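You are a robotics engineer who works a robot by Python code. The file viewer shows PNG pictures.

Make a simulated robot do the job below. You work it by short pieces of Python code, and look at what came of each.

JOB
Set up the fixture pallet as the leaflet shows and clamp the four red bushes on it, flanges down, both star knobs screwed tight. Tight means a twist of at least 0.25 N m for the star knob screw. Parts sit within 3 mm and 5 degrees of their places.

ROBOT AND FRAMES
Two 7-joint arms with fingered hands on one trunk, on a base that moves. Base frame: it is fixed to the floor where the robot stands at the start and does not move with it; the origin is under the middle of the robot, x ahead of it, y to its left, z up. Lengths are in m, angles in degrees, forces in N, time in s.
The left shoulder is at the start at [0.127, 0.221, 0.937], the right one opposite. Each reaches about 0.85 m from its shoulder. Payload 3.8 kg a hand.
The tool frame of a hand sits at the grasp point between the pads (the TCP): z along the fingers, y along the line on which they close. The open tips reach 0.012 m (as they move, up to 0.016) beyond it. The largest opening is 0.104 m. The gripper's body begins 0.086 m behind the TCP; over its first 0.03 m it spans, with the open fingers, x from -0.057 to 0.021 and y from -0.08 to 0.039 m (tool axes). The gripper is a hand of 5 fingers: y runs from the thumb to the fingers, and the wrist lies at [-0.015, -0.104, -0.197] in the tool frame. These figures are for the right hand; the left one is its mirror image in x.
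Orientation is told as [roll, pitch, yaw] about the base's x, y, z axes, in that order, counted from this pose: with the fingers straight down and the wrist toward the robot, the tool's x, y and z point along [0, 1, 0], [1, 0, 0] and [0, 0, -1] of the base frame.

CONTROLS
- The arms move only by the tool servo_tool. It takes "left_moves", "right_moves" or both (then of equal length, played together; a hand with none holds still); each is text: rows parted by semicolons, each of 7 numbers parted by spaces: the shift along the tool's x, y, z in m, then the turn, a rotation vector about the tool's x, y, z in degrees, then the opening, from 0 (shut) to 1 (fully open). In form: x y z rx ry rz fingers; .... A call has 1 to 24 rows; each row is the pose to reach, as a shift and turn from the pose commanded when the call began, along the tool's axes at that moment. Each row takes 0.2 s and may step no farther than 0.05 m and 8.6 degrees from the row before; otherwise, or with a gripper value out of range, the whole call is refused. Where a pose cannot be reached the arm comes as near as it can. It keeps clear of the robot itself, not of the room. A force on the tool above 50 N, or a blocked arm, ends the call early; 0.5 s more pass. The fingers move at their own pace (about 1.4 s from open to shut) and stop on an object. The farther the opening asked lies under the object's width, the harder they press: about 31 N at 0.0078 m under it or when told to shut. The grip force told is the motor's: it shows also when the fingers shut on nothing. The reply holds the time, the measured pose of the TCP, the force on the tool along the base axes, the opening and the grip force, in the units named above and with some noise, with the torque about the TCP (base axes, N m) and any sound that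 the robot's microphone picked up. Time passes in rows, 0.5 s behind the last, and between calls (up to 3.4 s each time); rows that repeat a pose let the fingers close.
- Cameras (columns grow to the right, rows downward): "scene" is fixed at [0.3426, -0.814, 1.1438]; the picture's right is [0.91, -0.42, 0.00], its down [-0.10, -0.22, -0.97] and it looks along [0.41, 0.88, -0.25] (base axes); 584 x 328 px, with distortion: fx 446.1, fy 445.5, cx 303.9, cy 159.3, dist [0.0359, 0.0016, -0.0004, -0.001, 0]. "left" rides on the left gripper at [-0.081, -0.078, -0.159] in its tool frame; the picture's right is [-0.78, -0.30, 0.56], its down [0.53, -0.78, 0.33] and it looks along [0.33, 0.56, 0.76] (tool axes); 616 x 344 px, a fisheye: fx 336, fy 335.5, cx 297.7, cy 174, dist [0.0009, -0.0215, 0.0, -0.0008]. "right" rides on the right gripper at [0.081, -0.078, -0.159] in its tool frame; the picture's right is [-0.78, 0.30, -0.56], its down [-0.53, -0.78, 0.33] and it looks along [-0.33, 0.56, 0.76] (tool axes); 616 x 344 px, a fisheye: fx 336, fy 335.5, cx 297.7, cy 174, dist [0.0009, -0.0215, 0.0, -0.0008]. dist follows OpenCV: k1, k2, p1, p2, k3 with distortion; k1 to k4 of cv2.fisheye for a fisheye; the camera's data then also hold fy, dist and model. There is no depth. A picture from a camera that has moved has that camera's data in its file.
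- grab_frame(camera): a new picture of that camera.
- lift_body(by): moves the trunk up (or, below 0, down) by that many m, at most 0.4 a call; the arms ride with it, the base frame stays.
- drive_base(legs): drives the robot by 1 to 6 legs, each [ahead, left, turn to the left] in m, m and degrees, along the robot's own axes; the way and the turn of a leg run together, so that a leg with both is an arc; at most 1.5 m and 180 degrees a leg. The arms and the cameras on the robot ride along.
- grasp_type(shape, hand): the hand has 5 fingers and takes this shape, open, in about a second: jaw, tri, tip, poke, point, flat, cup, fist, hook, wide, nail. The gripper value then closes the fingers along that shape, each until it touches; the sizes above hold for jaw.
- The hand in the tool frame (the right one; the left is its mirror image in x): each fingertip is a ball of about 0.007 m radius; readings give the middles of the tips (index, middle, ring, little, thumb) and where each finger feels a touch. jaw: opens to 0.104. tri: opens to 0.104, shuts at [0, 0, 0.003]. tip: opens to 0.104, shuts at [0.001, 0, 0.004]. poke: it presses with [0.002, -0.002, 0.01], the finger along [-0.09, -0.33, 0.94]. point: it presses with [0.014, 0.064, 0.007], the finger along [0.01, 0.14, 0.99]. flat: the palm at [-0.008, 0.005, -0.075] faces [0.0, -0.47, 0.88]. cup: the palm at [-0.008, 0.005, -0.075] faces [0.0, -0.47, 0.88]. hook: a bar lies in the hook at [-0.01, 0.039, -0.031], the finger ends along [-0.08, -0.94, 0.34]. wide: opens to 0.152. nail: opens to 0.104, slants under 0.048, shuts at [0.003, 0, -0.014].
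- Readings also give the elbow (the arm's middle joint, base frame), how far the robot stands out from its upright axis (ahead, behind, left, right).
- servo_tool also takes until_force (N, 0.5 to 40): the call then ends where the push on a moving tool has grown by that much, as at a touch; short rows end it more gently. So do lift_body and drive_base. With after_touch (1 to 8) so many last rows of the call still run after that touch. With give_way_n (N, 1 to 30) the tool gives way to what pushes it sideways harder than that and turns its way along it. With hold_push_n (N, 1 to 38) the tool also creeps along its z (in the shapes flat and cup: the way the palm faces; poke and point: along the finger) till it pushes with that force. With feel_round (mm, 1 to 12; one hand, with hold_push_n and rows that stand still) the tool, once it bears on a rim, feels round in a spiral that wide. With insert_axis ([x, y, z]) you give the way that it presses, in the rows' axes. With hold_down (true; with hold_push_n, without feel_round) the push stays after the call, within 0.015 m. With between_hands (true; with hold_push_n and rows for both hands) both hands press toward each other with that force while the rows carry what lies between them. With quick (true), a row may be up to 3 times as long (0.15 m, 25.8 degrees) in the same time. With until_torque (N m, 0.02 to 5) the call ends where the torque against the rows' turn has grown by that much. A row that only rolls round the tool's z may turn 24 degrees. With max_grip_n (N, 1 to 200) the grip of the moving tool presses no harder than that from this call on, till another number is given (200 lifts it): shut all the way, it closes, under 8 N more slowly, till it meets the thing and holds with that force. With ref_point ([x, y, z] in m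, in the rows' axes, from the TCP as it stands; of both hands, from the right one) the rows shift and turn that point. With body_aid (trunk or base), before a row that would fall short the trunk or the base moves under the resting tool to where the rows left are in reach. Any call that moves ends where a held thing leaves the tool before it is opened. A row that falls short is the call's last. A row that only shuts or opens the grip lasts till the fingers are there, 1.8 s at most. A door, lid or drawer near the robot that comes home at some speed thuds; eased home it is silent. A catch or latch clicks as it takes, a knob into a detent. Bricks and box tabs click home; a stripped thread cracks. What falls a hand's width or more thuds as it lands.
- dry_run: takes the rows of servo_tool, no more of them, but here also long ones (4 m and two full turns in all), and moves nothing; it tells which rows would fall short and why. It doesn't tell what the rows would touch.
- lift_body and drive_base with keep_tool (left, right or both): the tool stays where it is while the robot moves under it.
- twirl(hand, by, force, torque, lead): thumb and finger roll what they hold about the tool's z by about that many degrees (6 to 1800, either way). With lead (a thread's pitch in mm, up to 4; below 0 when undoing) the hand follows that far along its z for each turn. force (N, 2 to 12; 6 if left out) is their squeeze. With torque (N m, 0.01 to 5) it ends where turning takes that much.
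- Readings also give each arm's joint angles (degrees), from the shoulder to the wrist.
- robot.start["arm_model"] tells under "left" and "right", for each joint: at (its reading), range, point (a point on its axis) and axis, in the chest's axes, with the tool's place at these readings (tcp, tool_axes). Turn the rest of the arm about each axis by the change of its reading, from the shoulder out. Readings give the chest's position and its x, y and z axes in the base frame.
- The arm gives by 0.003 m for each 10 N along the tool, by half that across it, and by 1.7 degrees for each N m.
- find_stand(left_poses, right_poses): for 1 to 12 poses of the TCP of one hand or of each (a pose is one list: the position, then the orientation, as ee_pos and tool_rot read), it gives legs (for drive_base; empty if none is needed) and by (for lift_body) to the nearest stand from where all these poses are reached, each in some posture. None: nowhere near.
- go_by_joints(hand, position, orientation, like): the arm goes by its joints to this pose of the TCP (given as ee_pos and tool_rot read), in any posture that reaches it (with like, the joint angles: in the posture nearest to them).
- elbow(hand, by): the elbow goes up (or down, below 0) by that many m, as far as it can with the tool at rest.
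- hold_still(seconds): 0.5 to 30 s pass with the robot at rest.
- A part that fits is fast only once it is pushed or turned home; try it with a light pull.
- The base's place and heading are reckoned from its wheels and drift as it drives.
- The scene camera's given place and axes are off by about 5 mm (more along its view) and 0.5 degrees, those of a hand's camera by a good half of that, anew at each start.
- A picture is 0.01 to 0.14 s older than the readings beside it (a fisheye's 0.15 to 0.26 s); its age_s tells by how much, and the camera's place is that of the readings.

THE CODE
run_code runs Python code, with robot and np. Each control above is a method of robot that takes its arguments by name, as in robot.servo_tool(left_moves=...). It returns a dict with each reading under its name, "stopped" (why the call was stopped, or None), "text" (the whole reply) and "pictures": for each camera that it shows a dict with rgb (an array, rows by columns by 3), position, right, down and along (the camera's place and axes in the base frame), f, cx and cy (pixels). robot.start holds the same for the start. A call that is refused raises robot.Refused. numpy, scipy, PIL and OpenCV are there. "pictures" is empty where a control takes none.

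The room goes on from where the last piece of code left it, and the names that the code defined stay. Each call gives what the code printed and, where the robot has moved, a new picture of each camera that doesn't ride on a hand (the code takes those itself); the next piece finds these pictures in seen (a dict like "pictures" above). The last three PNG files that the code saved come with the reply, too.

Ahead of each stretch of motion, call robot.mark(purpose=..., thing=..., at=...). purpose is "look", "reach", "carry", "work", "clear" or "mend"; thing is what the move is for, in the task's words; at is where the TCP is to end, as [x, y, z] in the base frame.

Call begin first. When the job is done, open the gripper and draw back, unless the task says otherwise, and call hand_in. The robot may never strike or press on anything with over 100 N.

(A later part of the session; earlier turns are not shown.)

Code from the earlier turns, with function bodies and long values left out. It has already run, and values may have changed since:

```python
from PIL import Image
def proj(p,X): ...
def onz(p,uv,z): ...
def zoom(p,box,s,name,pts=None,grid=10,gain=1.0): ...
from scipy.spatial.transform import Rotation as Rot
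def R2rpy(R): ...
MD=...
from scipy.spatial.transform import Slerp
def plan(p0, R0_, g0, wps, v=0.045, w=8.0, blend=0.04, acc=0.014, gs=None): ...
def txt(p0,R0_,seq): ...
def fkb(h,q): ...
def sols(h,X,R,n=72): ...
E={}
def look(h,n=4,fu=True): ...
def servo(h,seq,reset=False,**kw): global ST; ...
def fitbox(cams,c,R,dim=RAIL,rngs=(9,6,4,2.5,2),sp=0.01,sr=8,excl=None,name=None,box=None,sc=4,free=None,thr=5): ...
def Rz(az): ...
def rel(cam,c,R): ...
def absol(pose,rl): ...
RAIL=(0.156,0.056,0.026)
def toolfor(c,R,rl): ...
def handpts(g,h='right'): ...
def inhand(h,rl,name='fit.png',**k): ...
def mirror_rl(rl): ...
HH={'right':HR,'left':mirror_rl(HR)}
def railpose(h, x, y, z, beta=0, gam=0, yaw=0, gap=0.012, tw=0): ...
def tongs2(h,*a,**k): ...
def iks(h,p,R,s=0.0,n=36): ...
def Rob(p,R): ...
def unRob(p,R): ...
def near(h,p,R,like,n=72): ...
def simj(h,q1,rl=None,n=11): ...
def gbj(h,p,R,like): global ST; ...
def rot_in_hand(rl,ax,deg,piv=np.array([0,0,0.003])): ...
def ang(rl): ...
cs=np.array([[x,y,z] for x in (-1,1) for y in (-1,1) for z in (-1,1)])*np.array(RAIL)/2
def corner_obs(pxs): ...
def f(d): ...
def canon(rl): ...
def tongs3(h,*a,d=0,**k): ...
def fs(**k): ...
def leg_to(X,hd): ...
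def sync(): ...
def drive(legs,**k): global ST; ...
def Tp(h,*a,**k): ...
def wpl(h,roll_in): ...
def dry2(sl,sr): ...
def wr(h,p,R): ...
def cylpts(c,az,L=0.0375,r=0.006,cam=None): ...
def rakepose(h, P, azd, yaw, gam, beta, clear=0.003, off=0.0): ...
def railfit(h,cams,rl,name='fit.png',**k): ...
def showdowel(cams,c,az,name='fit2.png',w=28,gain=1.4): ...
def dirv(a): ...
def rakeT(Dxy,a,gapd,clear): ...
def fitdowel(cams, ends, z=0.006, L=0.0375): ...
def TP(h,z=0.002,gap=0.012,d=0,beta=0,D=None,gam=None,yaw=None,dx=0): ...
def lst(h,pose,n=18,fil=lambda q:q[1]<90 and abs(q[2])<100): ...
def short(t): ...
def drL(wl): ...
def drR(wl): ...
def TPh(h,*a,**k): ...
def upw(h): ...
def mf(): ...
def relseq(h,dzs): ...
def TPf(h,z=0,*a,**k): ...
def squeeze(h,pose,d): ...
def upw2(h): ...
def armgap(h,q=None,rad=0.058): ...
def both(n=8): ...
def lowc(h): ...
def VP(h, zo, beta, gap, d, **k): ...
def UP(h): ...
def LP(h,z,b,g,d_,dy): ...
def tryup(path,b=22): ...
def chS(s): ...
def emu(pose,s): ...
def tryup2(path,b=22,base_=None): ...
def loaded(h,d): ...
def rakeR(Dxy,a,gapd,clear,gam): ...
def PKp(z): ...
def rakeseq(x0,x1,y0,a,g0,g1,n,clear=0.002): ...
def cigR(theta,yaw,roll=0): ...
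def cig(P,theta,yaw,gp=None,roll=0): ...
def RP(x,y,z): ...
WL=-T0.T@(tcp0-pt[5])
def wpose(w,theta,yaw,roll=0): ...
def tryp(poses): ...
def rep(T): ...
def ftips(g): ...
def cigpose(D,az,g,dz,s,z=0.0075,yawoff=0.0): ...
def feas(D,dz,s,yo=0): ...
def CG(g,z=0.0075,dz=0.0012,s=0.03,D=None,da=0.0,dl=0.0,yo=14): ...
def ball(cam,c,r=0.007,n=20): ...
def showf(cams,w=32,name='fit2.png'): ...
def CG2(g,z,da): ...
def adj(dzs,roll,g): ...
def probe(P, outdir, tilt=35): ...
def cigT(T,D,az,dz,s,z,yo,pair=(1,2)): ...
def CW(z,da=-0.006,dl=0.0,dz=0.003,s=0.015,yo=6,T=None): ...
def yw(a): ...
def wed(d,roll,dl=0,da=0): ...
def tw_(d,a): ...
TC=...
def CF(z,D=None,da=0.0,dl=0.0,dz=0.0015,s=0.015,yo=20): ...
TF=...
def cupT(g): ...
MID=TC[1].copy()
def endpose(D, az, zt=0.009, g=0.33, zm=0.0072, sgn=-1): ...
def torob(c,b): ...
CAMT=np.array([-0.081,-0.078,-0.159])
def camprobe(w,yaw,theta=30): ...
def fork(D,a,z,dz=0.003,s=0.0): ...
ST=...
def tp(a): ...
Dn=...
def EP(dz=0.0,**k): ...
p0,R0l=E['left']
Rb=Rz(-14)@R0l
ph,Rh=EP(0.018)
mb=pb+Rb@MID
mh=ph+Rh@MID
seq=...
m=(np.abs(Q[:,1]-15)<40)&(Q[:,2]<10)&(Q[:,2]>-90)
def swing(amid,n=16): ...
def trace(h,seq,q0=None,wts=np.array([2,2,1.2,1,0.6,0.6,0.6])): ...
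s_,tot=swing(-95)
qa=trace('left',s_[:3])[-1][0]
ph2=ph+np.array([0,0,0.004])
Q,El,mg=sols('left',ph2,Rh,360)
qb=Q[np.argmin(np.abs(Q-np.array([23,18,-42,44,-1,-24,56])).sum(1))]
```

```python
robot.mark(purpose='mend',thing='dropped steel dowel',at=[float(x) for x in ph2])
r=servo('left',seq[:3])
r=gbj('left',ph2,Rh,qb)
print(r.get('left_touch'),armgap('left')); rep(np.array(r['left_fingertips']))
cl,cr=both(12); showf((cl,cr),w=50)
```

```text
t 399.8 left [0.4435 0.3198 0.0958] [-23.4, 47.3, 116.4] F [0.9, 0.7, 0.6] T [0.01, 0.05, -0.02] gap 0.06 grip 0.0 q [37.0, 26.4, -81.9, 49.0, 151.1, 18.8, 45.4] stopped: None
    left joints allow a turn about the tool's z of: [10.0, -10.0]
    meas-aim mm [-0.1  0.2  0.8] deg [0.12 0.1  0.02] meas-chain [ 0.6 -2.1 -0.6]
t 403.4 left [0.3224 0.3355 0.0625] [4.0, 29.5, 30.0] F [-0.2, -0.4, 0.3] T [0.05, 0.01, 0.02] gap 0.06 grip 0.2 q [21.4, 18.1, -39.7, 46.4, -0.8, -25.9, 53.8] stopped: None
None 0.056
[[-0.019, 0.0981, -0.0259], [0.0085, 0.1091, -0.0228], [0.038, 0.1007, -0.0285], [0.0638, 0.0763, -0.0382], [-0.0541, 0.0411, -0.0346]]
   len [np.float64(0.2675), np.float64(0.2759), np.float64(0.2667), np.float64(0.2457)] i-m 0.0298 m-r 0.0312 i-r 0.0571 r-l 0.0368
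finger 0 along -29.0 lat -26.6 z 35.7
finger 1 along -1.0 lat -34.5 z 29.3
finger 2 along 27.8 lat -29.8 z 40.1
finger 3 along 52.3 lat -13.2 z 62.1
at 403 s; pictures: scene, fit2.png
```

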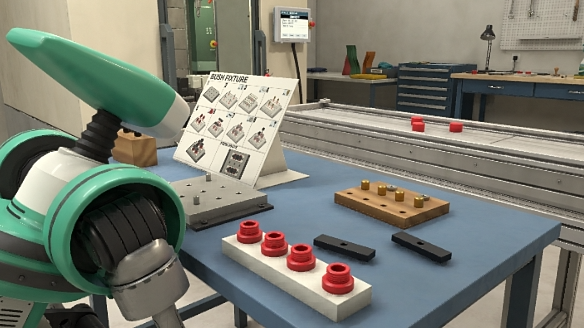

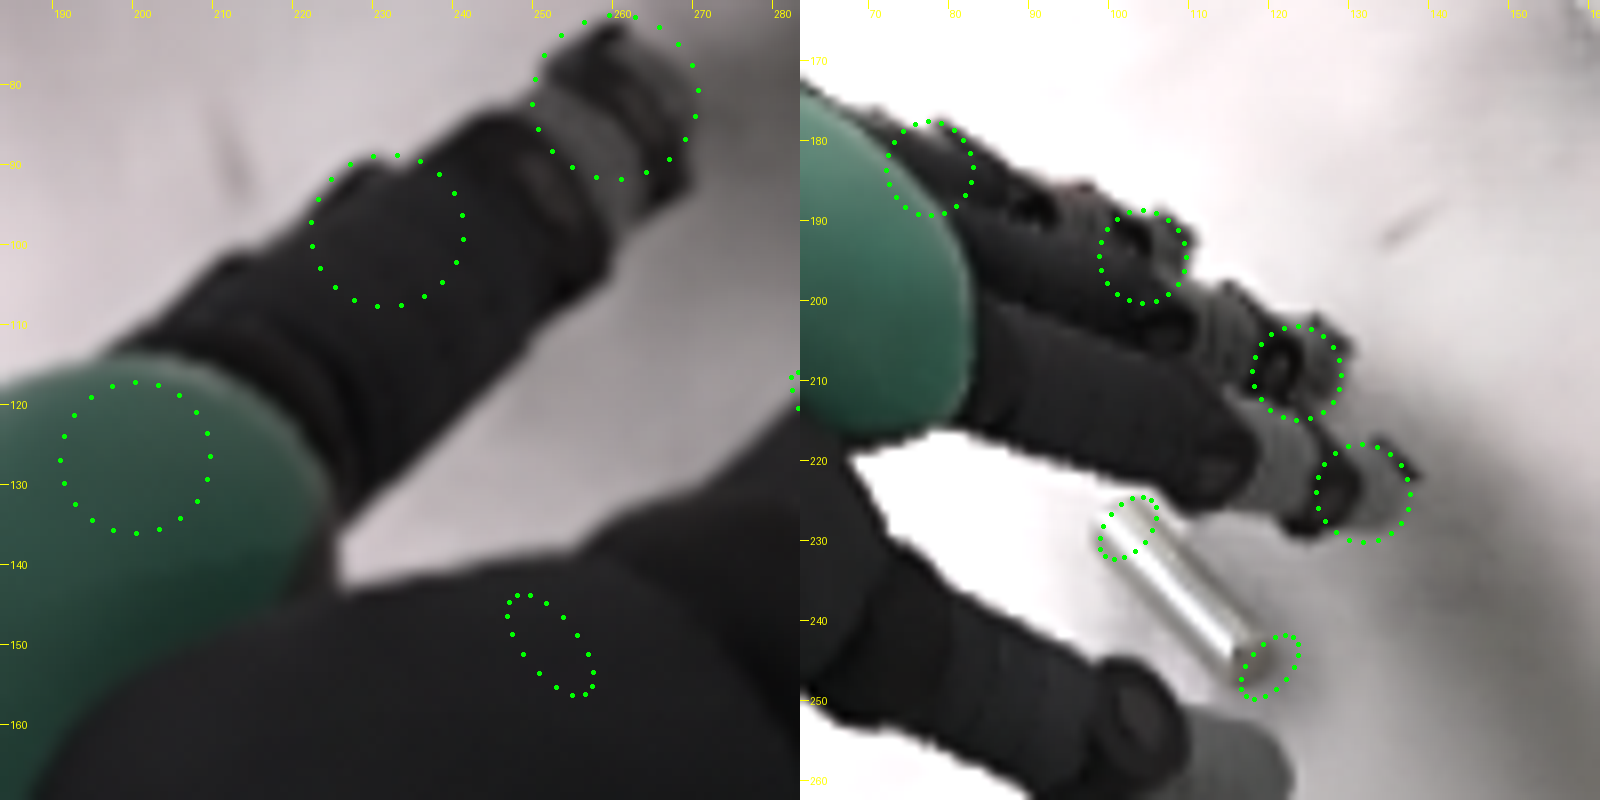

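```python
cr2=look('right',24)
a1=onz(cr2,(117.6,245.7),0.006)[0]; a2=onz(cr2,(102.2,227.8),0.006)[0]
az2=np.degrees(np.arctan2(*(a2-a1)[[1,0]])); c2=(a1+a2)/2; print(np.linalg.norm(a2-a1),az2-17.2,(c2-Dn).round(4))
zoom(cr2,(90,215,130,255),22,'z.png',gain=0.9,pts=proj(cr2,cylpts(c2,az2)))
zoom(cr2,(110,190,145,235),20,'r.png',gain=1.3,pts=np.vstack([ball(cr2,t) for t in E['left'][0]+np.array(ST['left_fingertips'])[:2]@E['left'][1].T]))
```

```text
0.03579200509350037 96.43599035191032 [-0.0018  0.0015  0.    ]
at 403 s; pictures: z.png, r.png
```

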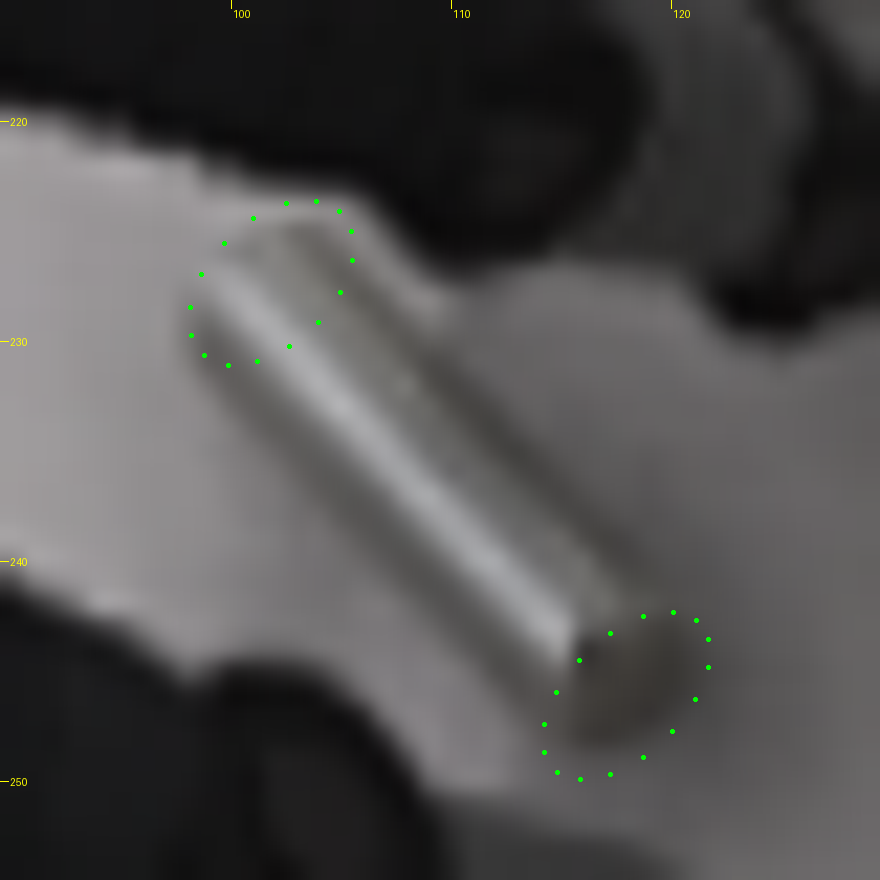

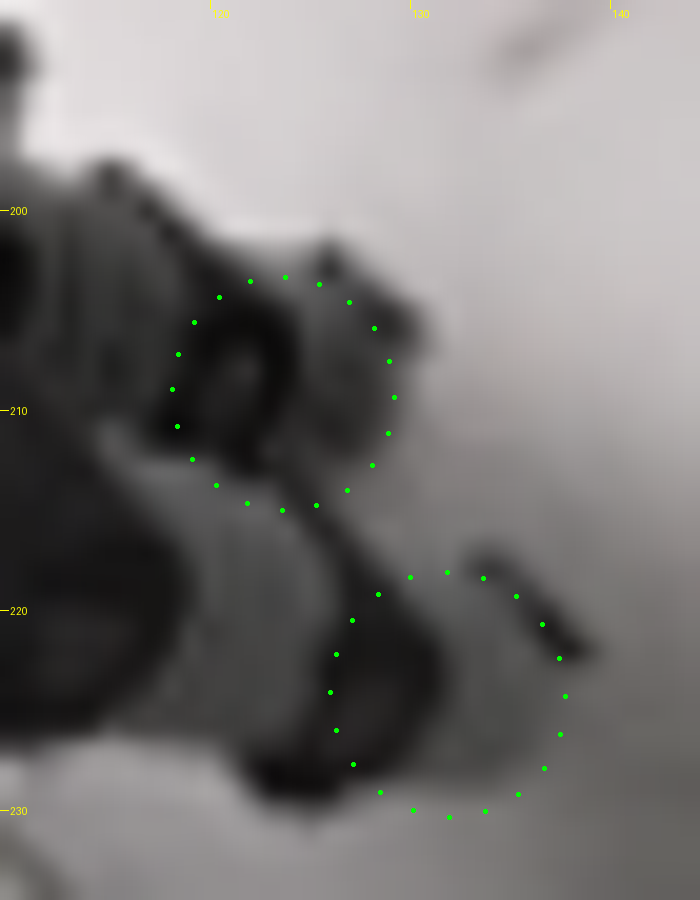

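```python
a1=onz(cr2,(117.3,245.4+1.3),0.006)[0]; a2=onz(cr2,(102.0,228.2+1.3),0.006)[0]
azw=np.degrees(np.arctan2(*(a2-a1)[[1,0]])); Dn=(a1+a2)/2; print(azw-17.2,Dn)
azw=azw+1.0
seq=plan(*E['left'],1.0,[EP(0.012,g=0.32)+(1.0,)],v=0.006,acc=0.003)+[EP(d,g=0.32)+(1.0,) for d in (0.008,0.005,0.003,0.0015,0.0005,-0.0005,-0.0015,-0.0025)]
t=robot.dry_run(left_moves=txt(*E['left'],seq))['text'].split('\n')[0]; print(len(seq),t,wr('left',*unRob(*seq[-1][:2])))
def rel_d():
    T=E['left'][0]+np.array(ST['left_fingertips'])@E['left'][1].T
    for k,nm in ((0,'index'),(1,'middle'),(2,'ring')):
        d=T[k]-Dn; print('  %-6s axial %.1f ahead %.1f z %.1f'%(nm,1000*d[:2]@dirv(azw),1000*d[:2]@dirv(azw-90),1000*T[k,2]))
if 'every row' in t:
    robot.mark(purpose='mend',thing='dropped steel dowel',at=[float(x) for x in seq[-1][0]])
    r=servo('left',seq,until_force=4)
    print(r.get('left_touch'),armgap('left')); rep(np.array(r['left_fingertips']))
    cl,cr=both(12); showf((cl,cr),w=40); rel_d()
```

```text
97.30610164969897 [0.3771 0.3786 0.006 ]
11 every row is in reach (array([0.2518, 0.243 , 0.2614]), np.float64(0.6158210933230142))
t 406.4 left [0.3193 0.3407 0.0374] [3.8, 29.0, 27.6] F [-1.4, -1.6, 4.1] T [0.19, -0.3, 0.01] gap 0.06 grip 0.0 q [29.2, 11.1, -40.6, 25.6, -3.2, -14.6, 52.8] stopped: stopped in row 11 (left hand): the force on the tool changed by as much as was asked; the commanded pose now lies on the row's line, as far along as the tool got
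    left_touch: [-, [0.0086, 0.1125, -0.0184], -, -, -]
    left joints allow a turn about the tool's z of: [0.0, -10.0]
    stopped in row 11 (left hand): the force on the tool changed by as much as was asked; the commanded pose now lies on the row's line, as far along as the tool got
    meas-aim mm [ 0.5  2.4 -0.4] deg [ 0.19 -0.37 -0.12] meas-chain None
[None, [0.0086, 0.1125, -0.0184], None, None, None] 0.047
[[-0.019, 0.0981, -0.0259], [0.0085, 0.1091, -0.0228], [0.038, 0.1007, -0.0285], [0.0638, 0.0763, -0.0382], [-0.0541, 0.0411, -0.0346]]
   len [np.float64(0.2675), np.float64(0.2759), np.float64(0.2667), np.float64(0.2457)] i-m 0.0298 m-r 0.0312 i-r 0.0571 r-l 0.0368
finger 0 along -26.9 lat -30.4 z 11.4
finger 1 along 1.1 lat -38.3 z 5.0
finger 2 along 30.0 lat -33.5 z 15.7
finger 3 along 54.4 lat -16.7 z 37.5
  index  axial -26.9 ahead 30.4 z 11.4
  middle axial 1.1 ahead 38.3 z 5.0
  ring   axial 30.0 ahead 33.5 z 15.7
at 406 s; pictures: scene, fit2.png
```

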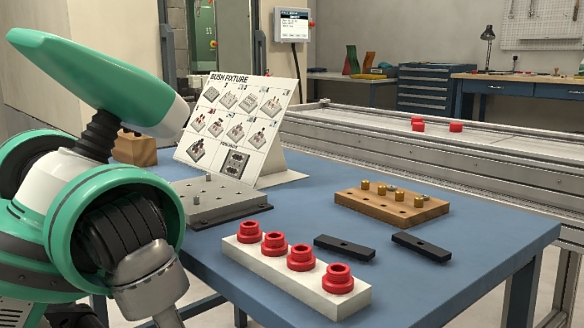

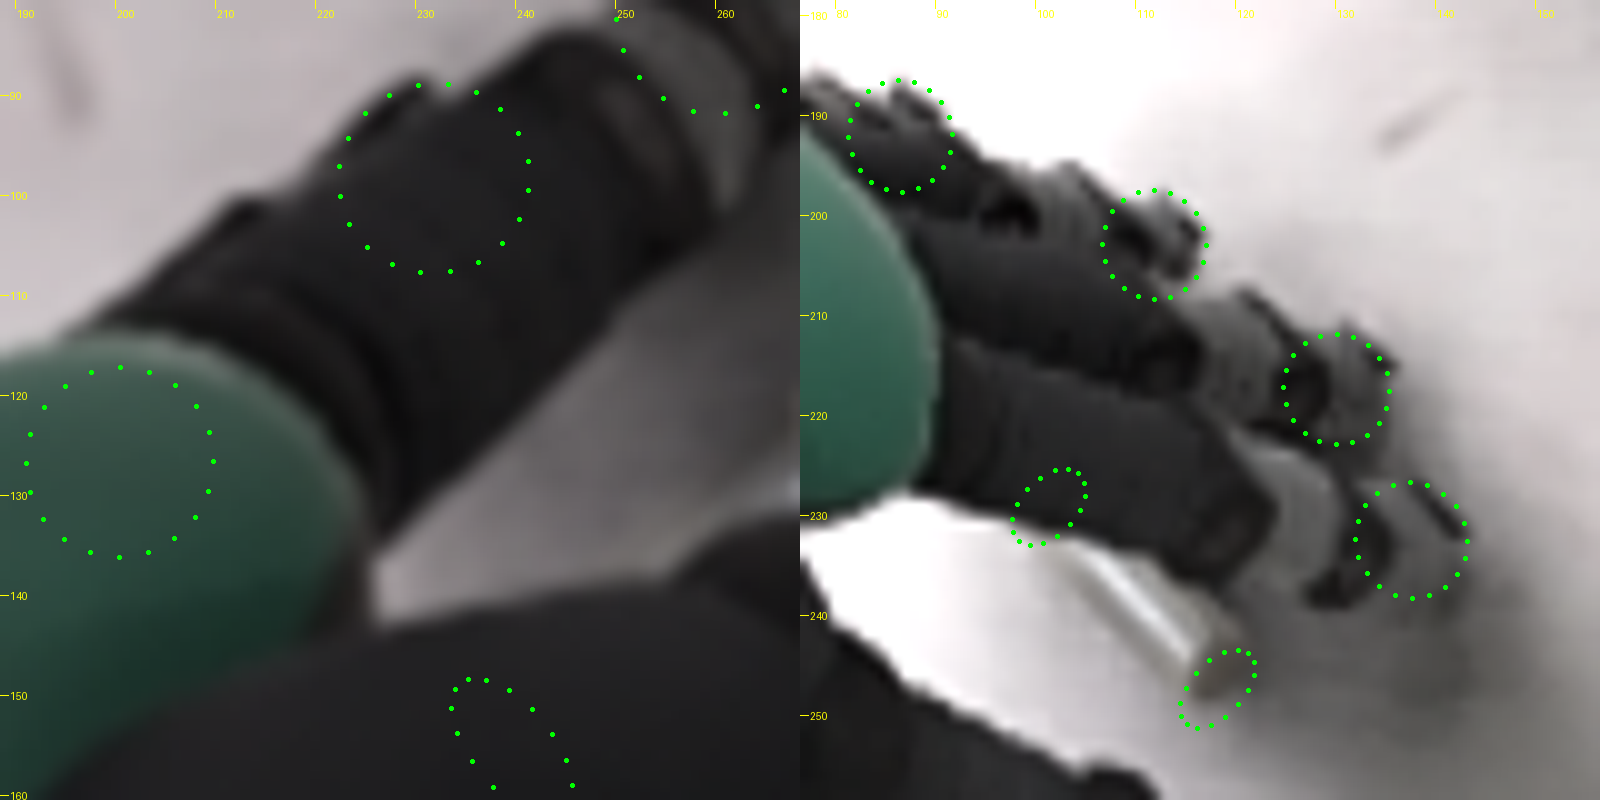

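```python
p0,R0l=E['left']
robot.mark(purpose='mend',thing='dropped steel dowel (close on its two ends)',at=[float(x) for x in p0])
r=servo('left',[(p0,R0l,0.55)]*4,max_grip_n=2)
print(r.get('left_touch')); rep(np.array(r['left_fingertips']))
cl,cr=both(10); showf((cl,cr),w=40); rel_d()
```

```text
t 412.2 left [0.3221 0.3404 0.0374] [3.7, 28.7, 27.7] F [-2.1, -0.3, 5.3] T [0.22, -0.37, 0.0] gap 0.0521 grip 2.0 q [28.9, 11.1, -40.2, 25.9, -4.3, -14.5, 53.5] stopped: None
    left_mean force: [-0.26, -0.29, 5.19]
    left_touch: [-, [0.0087, 0.1096, -0.0174], -, -, -]
    left joints allow a turn about the tool's z of: [0.0, -10.0]
    meas-aim mm [2.2 0.2 0.2] deg [ 0.01 -0.19  0.04] meas-chain [2.2 0.2 0.2]
[None, [0.0087, 0.1096, -0.0174], None, None, None]
[[-0.018, 0.0942, -0.0228], [0.008, 0.1076, -0.0213], [0.0349, 0.0891, -0.0154], [0.0626, 0.0704, -0.0329], [-0.0507, 0.0437, -0.0351]]
   len [np.float64(0.2665), np.float64(0.2757), np.float64(0.2664), np.float64(0.2447)] i-m 0.0293 m-r 0.0332 i-r 0.0537 r-l 0.0377
finger 0 along -26.7 lat -25.5 z 11.5
finger 1 along -0.3 lat -36.4 z 5.3
finger 2 along 26.3 lat -17.2 z 10.5
finger 3 along 52.5 lat -9.0 z 36.3
  index  axial -26.7 ahead 25.5 z 11.5
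  middle axial -0.3 ahead 36.4 z 5.3
  ring   axial 26.3 ahead 17.2 z 10.5
at 423 s; pictures: scene, fit2.png
```

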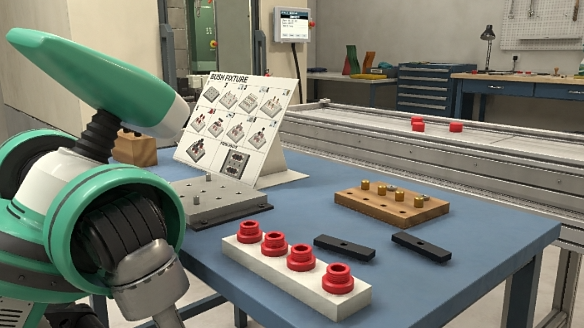

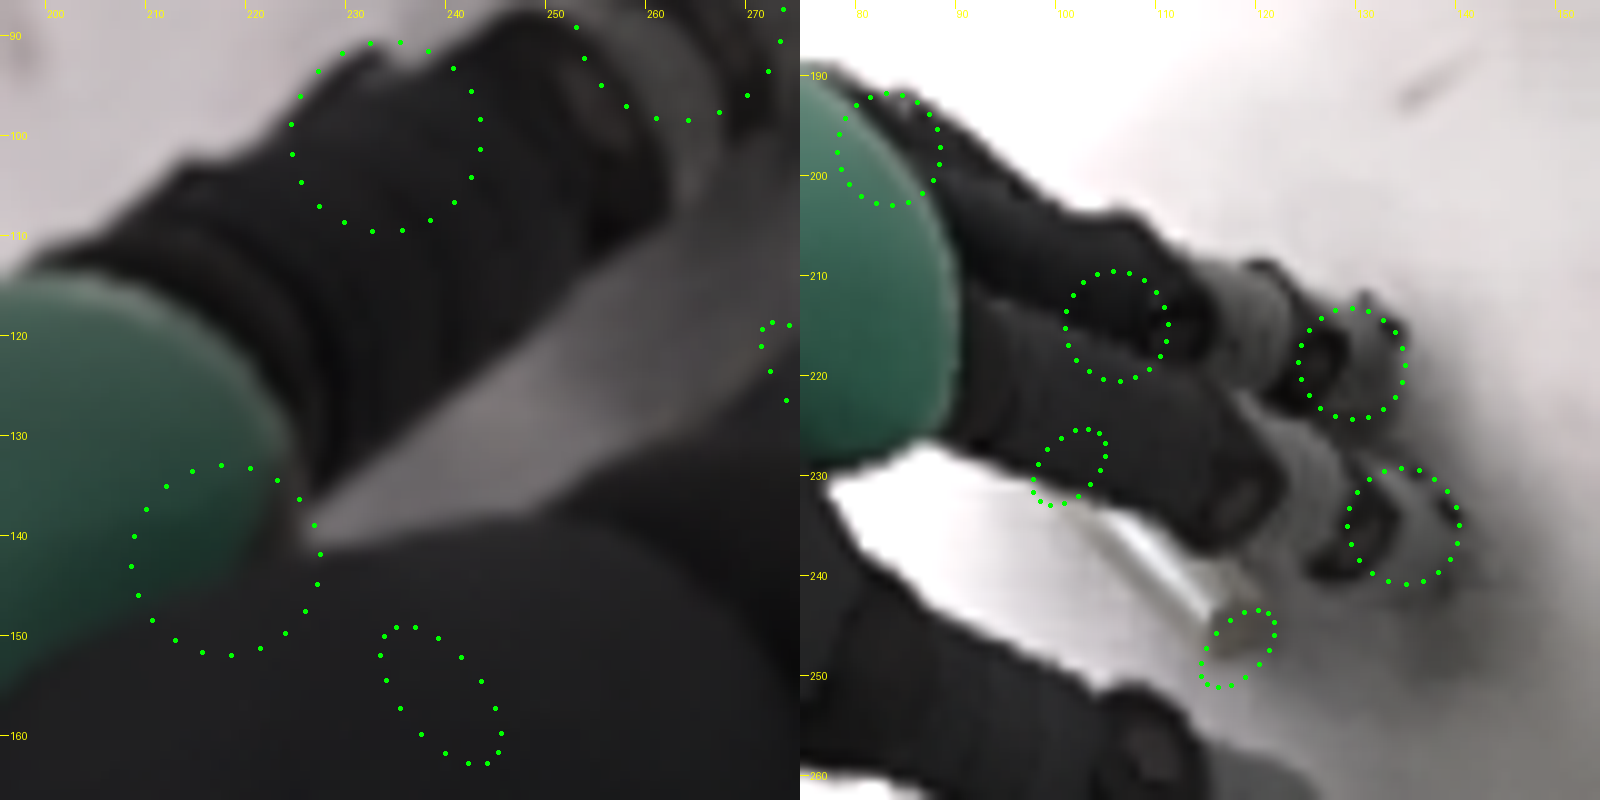

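```python
d=robot.dry_run(left_moves='0 0 0 0 0 0 0.55'); print(d['text'][:900])
cl,cr=both(10); showf((cl,cr),w=40)
```

```text
every row is in reach
left fingertips at the last pose, as now bent (base frame): [[0.41, 0.365, 0.01], [0.408, 0.395, 0.004], [0.379, 0.41, 0.009], [0.362, 0.43, 0.035], [0.391, 0.317, 0.044]]
finger 0 along -26.7 lat -25.5 z 11.5
finger 1 along -0.3 lat -36.4 z 5.3
finger 2 along 26.3 lat -17.2 z 10.5
finger 3 along 52.5 lat -9.0 z 36.3
at 436 s; pictures: scene, fit2.png
```

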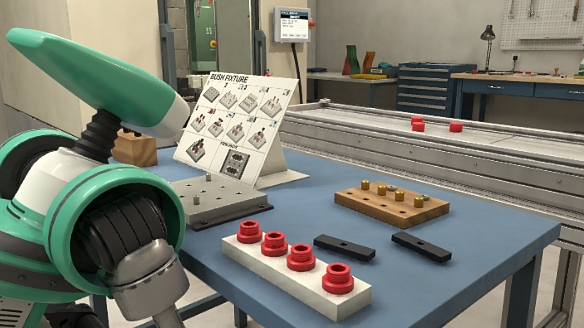

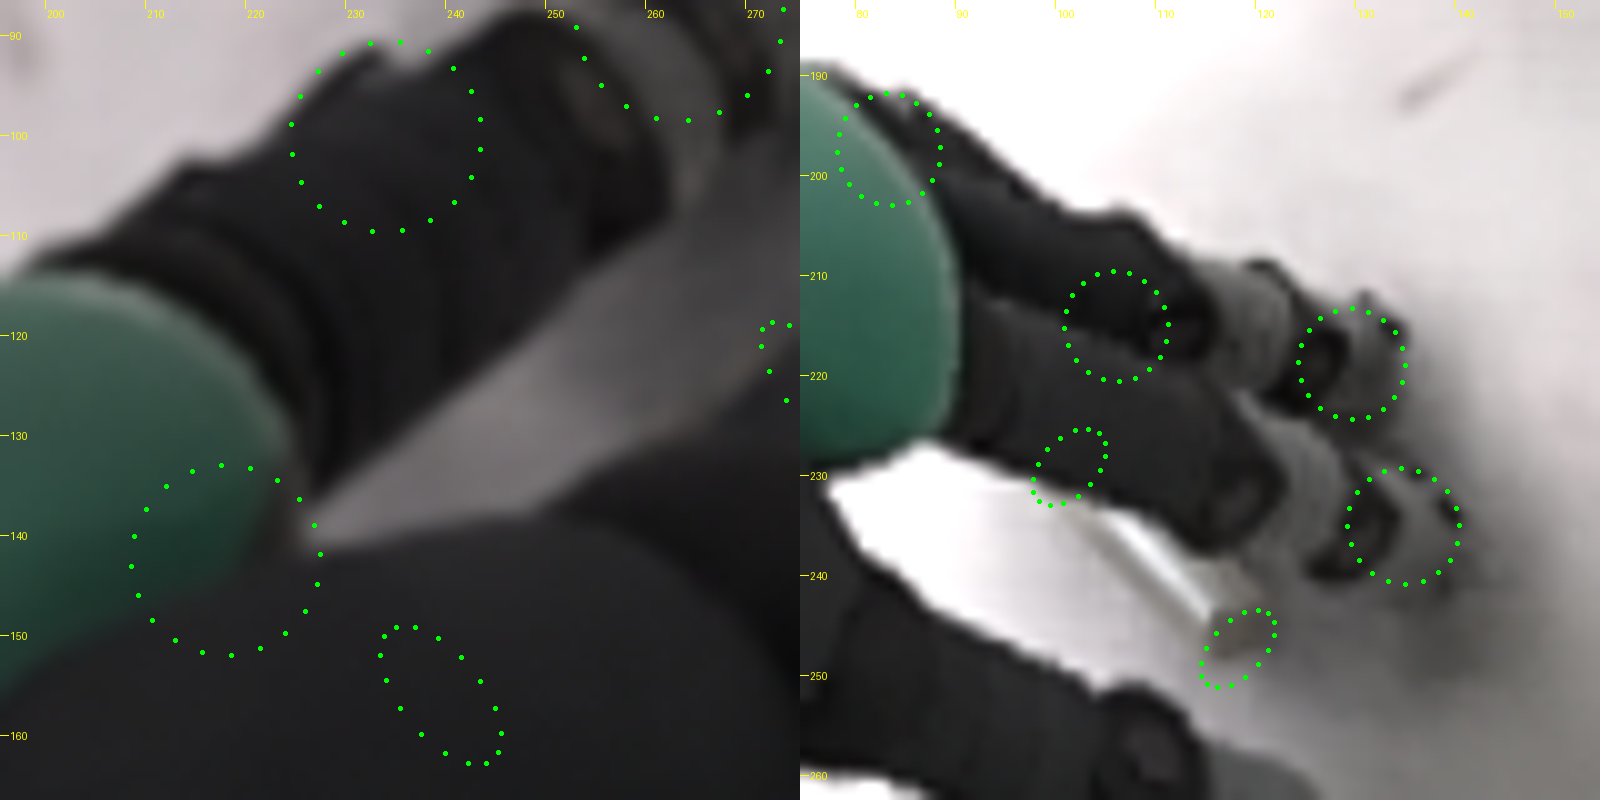

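```python
p0,R0l=E['left']
r=servo('left',[(p0,R0l,0.04)]*5,max_grip_n=2)
print(r.get('left_touch')); rep(np.array(r['left_fingertips']))
cl,cr=both(10); showf((cl,cr),w=40); rel_d()
print(robot.dry_run(left_moves='0 0 0 0 0 0 0.04')['text'][:300])
```

```text
t 443.7 left [0.3221 0.3404 0.0374] [3.7, 28.7, 27.7] F [-1.5, 0.0, 5.2] T [0.2, -0.39, 0.04] gap 0.0521 grip 1.8 q [28.9, 11.1, -40.2, 25.9, -4.3, -14.5, 53.5] stopped: None
    left_mean force: [-1.11, -0.73, 4.84]
    left_touch: [-, [0.0088, 0.1093, -0.0167], -, -, -]
    left joints allow a turn about the tool's z of: [0.0, -10.0]
    meas-aim mm [ 1.9  0.9 -0.2] deg [-0.07  0.1   0.07] meas-chain [2.2 0.2 0.2]
[None, [0.0088, 0.1093, -0.0167], None, None, None]
[[-0.018, 0.0942, -0.0228], [0.008, 0.1076, -0.0213], [0.0349, 0.0891, -0.0154], [0.0626, 0.0704, -0.0329], [-0.0507, 0.0437, -0.0351]]
   len [np.float64(0.2665), np.float64(0.2757), np.float64(0.2664), np.float64(0.2447)] i-m 0.0293 m-r 0.0332 i-r 0.0537 r-l 0.0377
finger 0 along -26.7 lat -25.5 z 11.5
finger 1 along -0.3 lat -36.4 z 5.3
finger 2 along 26.3 lat -17.2 z 10.5
finger 3 along 52.5 lat -9.0 z 36.3
  index  axial -26.7 ahead 25.5 z 11.5
  middle axial -0.3 ahead 36.4 z 5.3
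  ring   axial 26.3 ahead 17.2 z 10.5
every row is in reach
left fingertips at the last pose, as now bent (base frame): [[0.41, 0.365, 0.01], [0.408, 0.395, 0.004], [0.379, 0.41, 0.009], [0.362, 0.43, 0.035], [0.391, 0.317, 0.044]]
at 456 s; pictures: scene, fit2.png
```

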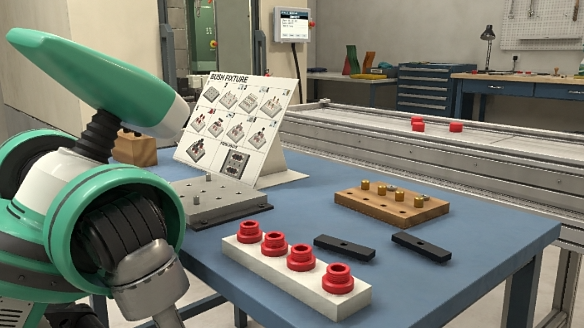

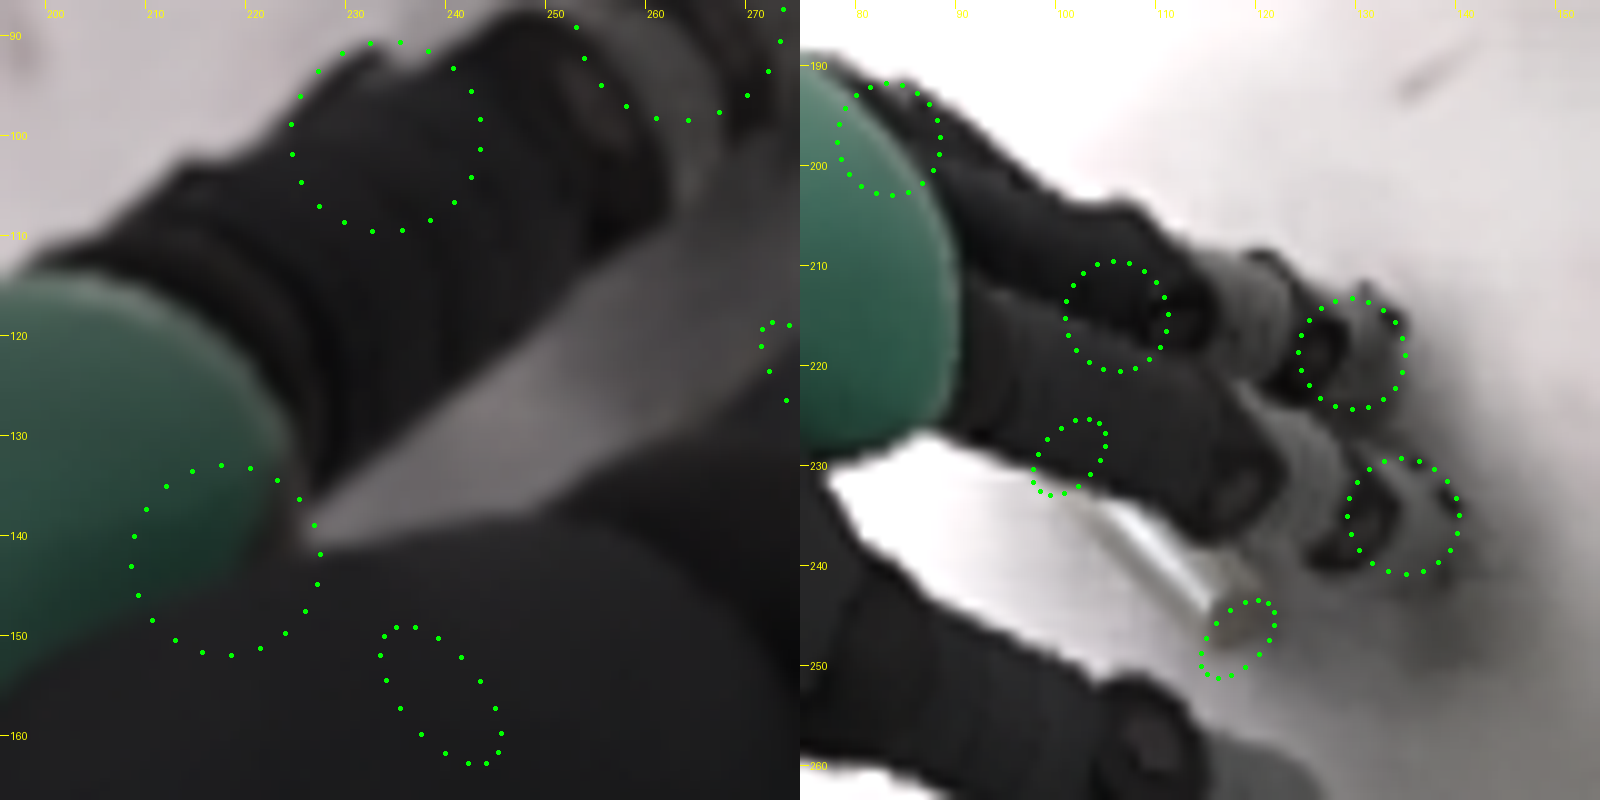

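```python
cr=look('right',8)
c,R=absol(cr['tool'],HH['right']); c,R=fitbox([cr],c,R,dim=RAIL,name='fit.png'); oR=rel(cr,c,R); print((oR[0]*1000).round(1),ang(oR),oR[1][:,2].round(3),'old',(HH['right'][0]*1000).round(1),ang(HH['right']),HH['right'][1][:,2].round(3))
def wallpose(P,az,gam,clear,rl):
    # rail upright with the middle of its left narrow face's foot at P (xy), its width along az
    c,R=railpose('right',0,0,0,0,gam,az-90); foot=c+R@np.array([0.078,0,0])+0.028*np.r_[dirv(az),0]; lo=(c+cs@R.T)[:,2].min()
    c=c+np.r_[P[0]-foot[0],P[1]-foot[1],clear-lo]; return toolfor(c,R,rl)
TIP=np.array([0.0108,0.1057,-0.0192])
def pusher(P,az,lean=0.062,back=0.04):
    eu_=(WL-TIP)/np.linalg.norm(WL-TIP); el=np.array([1.,0,0]); el=el-(el@eu_)*eu_; el/=np.linalg.norm(el)
    L=np.linalg.norm(WL-TIP); fl=np.r_[dirv(az+90),0]; w=lean*np.r_[dirv(az),0]+back*fl; w[2]=np.sqrt(L*L-w@w); fu=w/L; fl=fl-(fl@fu)*fu; fl/=np.linalg.norm(fl)
    R=np.c_[fu,fl,np.cross(fu,fl)]@np.c_[eu_,el,np.cross(eu_,el)].T; return np.array(P)-R@TIP,R
Dq=np.array([0.345,0.11]); aq=azw-1.0-17.2; ax2=dirv(aq)
pR,RR=wallpose(Dq-0.021*ax2+0.003*dirv(aq-90)*-1,aq,-8,0.0,oR); print('right',pR.round(3),wr('right',pR,RR),np.round(R2rpy(RR)))
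for P,ln in ((np.r_[Dq+0.034*ax2,0.008],0.062),(np.r_[Dq-0.006*ax2,0.0445],0.085)):
    pL,RL_=pusher(P,aq,ln); print('left',pL.round(3),wr('left',pL,RL_),np.round(R2rpy(RL_)),'cam',(pL+RL_@CAMT).round(3),'tips',(pL+TF@RL_.T).round(3).tolist())
print('right cam',(pR+RR@np.array([0.081,-0.078,-0.159])).round(3))
Q,El,mg=sols('left',*Rob(*pusher(np.r_[Dq+0.04*ax2,0.035],aq)))
m=(np.abs(Q[:,1]-15)<40)&(Q[:,2]<20)&(Q[:,2]>-90)
for q,g_ in list(zip(Q[m],mg[m]))[::3]: print(q.round(0),round(g_))
```

```text
fitbox: shift [ 5.1  0.4 -2. ] turn [ 1.6 -1.6  4.4] n 62 inl 55
[-37.7  -9.6  57.7] (np.float64(-31.07), np.float64(-6.55)) [ 0.119 -0.991 -0.061] old [-33.8 -13.6  57.6] (np.float64(-30.63), np.float64(-8.8)) [ 0.204 -0.977 -0.055]
right [0.37  0.066 0.148] (array([ 0.2942, -0.0673,  0.3103]), np.float64(0.596448523156999)) [32.  1. 11.]
left [0.351 0.079 0.094] (array([0.2931, 0.2001, 0.2735]), np.float64(0.6117983880144475)) [-16.  62.  85.] cam [0.396 0.194 0.245] tips [[0.361, 0.148, 0.022], [0.34, 0.143, 0.008], [0.318, 0.141, 0.014], [0.293, 0.137, 0.037], [0.384, 0.153, 0.071]]
left [0.355 0.047 0.136] (array([0.2953, 0.1833, 0.3035]), np.float64(0.5839103606585697)) [-18.  67.  83.] cam [0.398 0.175 0.277] tips [[0.366, 0.11, 0.058], [0.345, 0.104, 0.044], [0.323, 0.102, 0.051], [0.298, 0.1, 0.073], [0.388, 0.119, 0.107]]
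right cam [0.301 0.038 0.327]
[ 17.  -2.  -0.  50.  45. -34.  60.] 21
[ 18.   5. -14.  50.  52. -29.  68.] 28
[ 21.  11. -28.  50.  59. -24.  75.] 34
[ 25.  17. -42.  50.  66. -19.  83.] 40
[ 30.  21. -57.  50.  72. -13.  90.] 44
[ 37.  24. -73.  50.  78.  -8.  99.] 47
[ 44.  25. -90.  50.  74.  -2. 116.] 48
[ 18.  -6.   8.  50.  40. -36.  55.] 17
[  17.    1.   -5.   50. -133.   32. -117.] 24
[  19.    7.  -18.   50. -126.   28. -110.] 30
[  22.   13.  -32.   50. -119.   23. -102.] 36
[  26.   18.  -47.   50. -112.   17.  -95.] 41
[  32.   22.  -63.   50. -106.   12.  -87.] 45
[  39.   24.  -79.   50. -101.    6.  -78.] 47
[  19.  -10.   18.   50. -145.   39. -130.] 13
[  17.   -4.    4.   50. -138.   35. -123.] 19
at 461 s; pictures: fit.png
```

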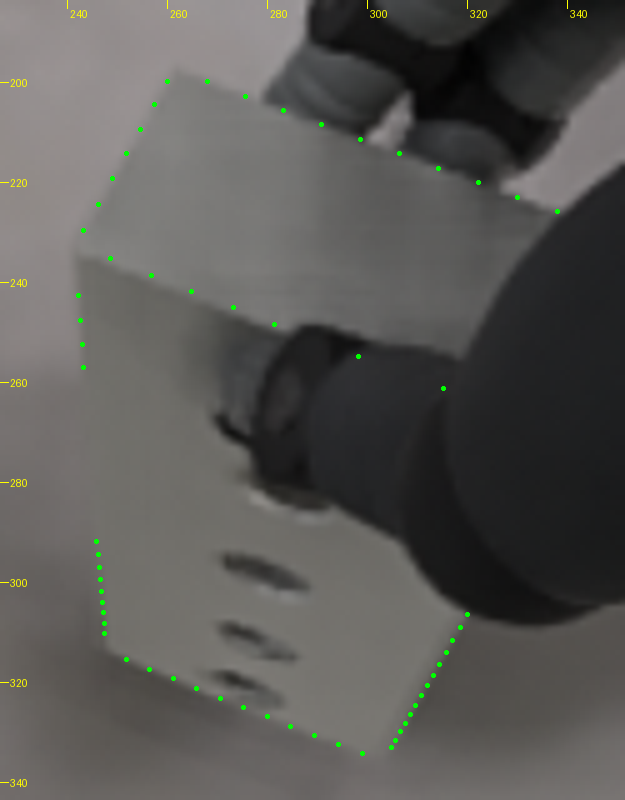

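```python
import inspect
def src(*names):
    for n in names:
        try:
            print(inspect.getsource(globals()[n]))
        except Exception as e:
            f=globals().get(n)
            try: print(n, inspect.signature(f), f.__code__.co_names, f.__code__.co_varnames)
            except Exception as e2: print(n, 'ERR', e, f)
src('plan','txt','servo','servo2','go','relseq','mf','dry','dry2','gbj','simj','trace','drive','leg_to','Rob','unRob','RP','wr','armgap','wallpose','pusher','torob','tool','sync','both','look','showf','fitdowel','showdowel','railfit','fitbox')
```

```text
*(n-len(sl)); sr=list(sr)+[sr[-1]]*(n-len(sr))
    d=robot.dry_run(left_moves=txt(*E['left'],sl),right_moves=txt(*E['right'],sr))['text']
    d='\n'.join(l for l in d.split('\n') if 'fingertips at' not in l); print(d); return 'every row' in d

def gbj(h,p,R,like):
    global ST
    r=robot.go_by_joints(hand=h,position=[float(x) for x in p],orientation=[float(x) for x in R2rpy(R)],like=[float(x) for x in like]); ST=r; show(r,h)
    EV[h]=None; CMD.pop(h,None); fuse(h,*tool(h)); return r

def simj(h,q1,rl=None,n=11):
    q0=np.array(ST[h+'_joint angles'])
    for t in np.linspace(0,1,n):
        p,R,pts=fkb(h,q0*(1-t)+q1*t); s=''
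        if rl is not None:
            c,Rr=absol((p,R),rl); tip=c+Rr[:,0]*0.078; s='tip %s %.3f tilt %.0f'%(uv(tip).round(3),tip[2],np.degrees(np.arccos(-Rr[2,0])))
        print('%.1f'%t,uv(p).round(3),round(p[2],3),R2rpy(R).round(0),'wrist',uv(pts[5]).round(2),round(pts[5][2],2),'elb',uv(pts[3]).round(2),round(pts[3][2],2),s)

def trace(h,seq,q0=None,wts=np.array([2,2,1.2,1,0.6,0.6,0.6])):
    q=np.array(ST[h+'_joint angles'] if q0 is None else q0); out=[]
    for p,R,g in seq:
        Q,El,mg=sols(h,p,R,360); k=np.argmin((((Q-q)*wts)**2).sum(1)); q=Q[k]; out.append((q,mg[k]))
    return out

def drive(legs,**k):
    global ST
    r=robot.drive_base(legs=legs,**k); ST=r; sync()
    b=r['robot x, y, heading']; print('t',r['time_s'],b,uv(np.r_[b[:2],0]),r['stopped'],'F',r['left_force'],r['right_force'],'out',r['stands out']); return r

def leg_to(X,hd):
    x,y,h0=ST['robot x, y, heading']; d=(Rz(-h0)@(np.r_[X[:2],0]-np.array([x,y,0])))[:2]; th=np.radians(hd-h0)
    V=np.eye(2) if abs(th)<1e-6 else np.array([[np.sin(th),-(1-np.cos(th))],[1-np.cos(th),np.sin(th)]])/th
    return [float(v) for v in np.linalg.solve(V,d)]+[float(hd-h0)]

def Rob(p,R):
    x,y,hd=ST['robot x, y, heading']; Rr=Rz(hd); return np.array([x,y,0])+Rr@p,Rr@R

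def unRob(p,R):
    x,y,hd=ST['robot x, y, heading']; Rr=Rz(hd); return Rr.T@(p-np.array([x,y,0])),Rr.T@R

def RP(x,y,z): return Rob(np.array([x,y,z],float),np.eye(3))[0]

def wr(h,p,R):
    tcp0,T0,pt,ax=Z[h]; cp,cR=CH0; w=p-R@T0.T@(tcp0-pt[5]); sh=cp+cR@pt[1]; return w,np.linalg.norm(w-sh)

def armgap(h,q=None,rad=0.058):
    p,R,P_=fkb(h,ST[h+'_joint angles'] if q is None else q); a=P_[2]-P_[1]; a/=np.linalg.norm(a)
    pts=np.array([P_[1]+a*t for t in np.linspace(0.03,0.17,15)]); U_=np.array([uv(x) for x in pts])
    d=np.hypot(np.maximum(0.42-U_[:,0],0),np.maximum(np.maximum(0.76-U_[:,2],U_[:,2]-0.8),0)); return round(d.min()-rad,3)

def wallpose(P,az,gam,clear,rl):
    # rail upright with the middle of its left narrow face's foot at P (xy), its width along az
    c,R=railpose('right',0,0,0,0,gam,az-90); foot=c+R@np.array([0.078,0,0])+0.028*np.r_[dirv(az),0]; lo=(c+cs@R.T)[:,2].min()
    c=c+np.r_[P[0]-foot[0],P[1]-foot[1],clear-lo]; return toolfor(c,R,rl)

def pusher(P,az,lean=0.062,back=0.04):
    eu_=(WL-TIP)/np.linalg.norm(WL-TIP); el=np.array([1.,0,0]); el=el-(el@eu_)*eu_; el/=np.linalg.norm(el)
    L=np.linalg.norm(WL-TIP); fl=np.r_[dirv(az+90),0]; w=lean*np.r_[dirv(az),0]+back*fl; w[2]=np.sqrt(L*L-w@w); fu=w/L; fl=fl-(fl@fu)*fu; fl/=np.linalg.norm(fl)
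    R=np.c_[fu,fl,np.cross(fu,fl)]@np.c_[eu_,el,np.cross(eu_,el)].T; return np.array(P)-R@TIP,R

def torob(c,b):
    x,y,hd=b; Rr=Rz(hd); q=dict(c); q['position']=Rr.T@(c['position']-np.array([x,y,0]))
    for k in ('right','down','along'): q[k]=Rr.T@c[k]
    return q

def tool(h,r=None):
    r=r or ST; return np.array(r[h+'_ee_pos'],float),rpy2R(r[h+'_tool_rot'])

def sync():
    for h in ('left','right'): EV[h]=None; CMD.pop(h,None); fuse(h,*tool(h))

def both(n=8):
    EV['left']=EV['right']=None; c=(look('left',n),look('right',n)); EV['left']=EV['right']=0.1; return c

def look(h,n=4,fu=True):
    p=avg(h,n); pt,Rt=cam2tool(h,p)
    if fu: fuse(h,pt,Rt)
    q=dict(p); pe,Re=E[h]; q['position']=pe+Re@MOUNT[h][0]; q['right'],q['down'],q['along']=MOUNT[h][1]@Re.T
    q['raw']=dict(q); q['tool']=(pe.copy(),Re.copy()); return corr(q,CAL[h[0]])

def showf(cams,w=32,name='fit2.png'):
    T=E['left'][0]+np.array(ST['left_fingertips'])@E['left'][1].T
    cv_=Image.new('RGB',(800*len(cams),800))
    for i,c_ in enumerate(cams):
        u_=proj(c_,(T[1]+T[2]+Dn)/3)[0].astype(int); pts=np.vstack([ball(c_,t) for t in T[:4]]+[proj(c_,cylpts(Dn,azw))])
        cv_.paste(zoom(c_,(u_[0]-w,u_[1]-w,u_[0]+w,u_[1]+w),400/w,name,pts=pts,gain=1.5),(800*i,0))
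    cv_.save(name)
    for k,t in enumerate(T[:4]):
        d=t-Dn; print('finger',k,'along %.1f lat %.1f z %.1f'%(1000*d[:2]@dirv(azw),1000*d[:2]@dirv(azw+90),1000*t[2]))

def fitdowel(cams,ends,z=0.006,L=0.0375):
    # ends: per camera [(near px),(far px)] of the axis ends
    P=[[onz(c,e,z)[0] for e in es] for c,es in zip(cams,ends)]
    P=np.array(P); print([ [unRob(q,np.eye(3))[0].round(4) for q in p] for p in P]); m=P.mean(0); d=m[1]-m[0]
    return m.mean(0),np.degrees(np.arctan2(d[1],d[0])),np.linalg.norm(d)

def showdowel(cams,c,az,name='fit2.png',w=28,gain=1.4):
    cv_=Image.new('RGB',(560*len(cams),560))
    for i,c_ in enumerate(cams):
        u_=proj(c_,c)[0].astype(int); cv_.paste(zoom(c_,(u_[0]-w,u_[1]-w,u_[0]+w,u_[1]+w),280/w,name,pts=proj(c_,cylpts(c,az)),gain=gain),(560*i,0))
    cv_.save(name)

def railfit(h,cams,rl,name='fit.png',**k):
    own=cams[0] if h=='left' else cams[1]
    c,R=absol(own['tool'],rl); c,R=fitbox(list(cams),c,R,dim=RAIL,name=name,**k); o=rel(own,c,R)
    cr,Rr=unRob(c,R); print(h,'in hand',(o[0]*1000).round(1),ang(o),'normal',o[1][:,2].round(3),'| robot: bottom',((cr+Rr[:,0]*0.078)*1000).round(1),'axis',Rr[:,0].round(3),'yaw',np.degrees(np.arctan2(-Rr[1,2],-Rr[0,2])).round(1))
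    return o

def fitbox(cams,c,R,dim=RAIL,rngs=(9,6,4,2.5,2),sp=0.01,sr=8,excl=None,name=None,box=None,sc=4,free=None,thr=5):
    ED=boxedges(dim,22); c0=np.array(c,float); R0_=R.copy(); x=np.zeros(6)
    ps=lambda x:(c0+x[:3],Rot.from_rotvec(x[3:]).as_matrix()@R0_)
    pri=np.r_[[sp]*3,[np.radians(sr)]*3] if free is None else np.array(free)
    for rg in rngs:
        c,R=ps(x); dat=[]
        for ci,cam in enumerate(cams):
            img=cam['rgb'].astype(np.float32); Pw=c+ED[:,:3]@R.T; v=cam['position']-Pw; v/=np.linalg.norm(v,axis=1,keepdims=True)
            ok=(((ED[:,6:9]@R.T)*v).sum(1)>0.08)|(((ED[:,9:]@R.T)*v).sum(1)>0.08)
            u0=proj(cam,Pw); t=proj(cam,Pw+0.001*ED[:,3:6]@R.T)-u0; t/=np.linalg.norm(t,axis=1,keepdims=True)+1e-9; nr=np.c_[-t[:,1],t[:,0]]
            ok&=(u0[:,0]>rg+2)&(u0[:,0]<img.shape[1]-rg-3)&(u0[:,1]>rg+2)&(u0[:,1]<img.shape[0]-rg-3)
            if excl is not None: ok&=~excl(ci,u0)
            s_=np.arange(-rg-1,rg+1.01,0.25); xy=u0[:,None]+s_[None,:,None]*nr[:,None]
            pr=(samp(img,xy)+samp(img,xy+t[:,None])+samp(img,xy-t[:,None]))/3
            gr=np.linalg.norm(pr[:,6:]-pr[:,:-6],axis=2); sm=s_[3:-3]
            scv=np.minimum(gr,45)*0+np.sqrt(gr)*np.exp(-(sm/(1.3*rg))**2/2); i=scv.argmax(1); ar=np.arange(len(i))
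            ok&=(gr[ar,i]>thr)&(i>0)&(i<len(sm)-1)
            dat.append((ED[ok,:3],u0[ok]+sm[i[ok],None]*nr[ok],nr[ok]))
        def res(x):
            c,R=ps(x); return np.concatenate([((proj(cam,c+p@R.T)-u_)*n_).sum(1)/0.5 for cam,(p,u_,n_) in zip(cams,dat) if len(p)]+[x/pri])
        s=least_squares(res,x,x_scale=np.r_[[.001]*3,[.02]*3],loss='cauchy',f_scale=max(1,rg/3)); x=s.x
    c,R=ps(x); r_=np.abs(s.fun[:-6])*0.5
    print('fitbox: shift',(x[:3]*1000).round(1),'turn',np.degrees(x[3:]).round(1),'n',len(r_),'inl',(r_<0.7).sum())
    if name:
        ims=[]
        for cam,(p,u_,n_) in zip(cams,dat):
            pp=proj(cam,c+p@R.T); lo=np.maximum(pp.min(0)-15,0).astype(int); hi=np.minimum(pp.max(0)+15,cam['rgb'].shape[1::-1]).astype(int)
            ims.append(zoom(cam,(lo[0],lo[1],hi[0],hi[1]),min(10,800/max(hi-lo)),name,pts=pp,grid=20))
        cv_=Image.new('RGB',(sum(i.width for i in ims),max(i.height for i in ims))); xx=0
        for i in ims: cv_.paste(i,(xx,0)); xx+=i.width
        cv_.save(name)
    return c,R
at 461 s; pictures: none, as the robot has not moved
```

```python
cams=both(6)
showf(cams)
Image.fromarray(np.hstack([cams[0]['rgb'],cams[1]['rgb']]).astype(np.uint8)).resize((1848,516)).save('both.png')
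print('left',unRob(*E['left'])[0].round(4),'right',unRob(*E['right'])[0].round(4))
print('dowel',unRob(Dn,np.eye(3))[0].round(4),azw-ST['robot x, y, heading'][2])
cB,RB=absol(E['right'],oR); print('B',unRob(cB,RB)[0].round(4),unRob(cB,RB)[1].round(3))
Dq=np.array([0.345,0.11]); aq=97.
for clear in (0.02,0.0):
    p,R=wallpose(Dq-0.021*dirv(aq),aq,-8,clear,oR); print(p.round(4),R2rpy(R).round(1),wr('right',p,R))
```

```text
finger 0 along -26.7 lat -25.5 z 11.5
finger 1 along -0.3 lat -36.4 z 5.3
finger 2 along 26.3 lat -17.2 z 10.5
finger 3 along 52.5 lat -9.0 z 36.3
left [0.2478 0.2408 0.0376] right [0.412  0.0609 0.1935]
dowel [0.3137 0.2613 0.006 ] 98.30610164969897
B [0.4064 0.0548 0.1243] [[-0.074  0.375 -0.924]
 [-0.045 -0.927 -0.373]
 [-0.996  0.014  0.086]]
[0.3725 0.0667 0.1677] [31.6  1.4 11. ] (array([ 0.2962, -0.0667,  0.3303]), np.float64(0.5784125140086227))
[0.3725 0.0667 0.1477] [31.6  1.4 11. ] (array([ 0.2962, -0.0667,  0.3103]), np.float64(0.5970922726462524))
at 469 s; pictures: fit2.png, both.png
```

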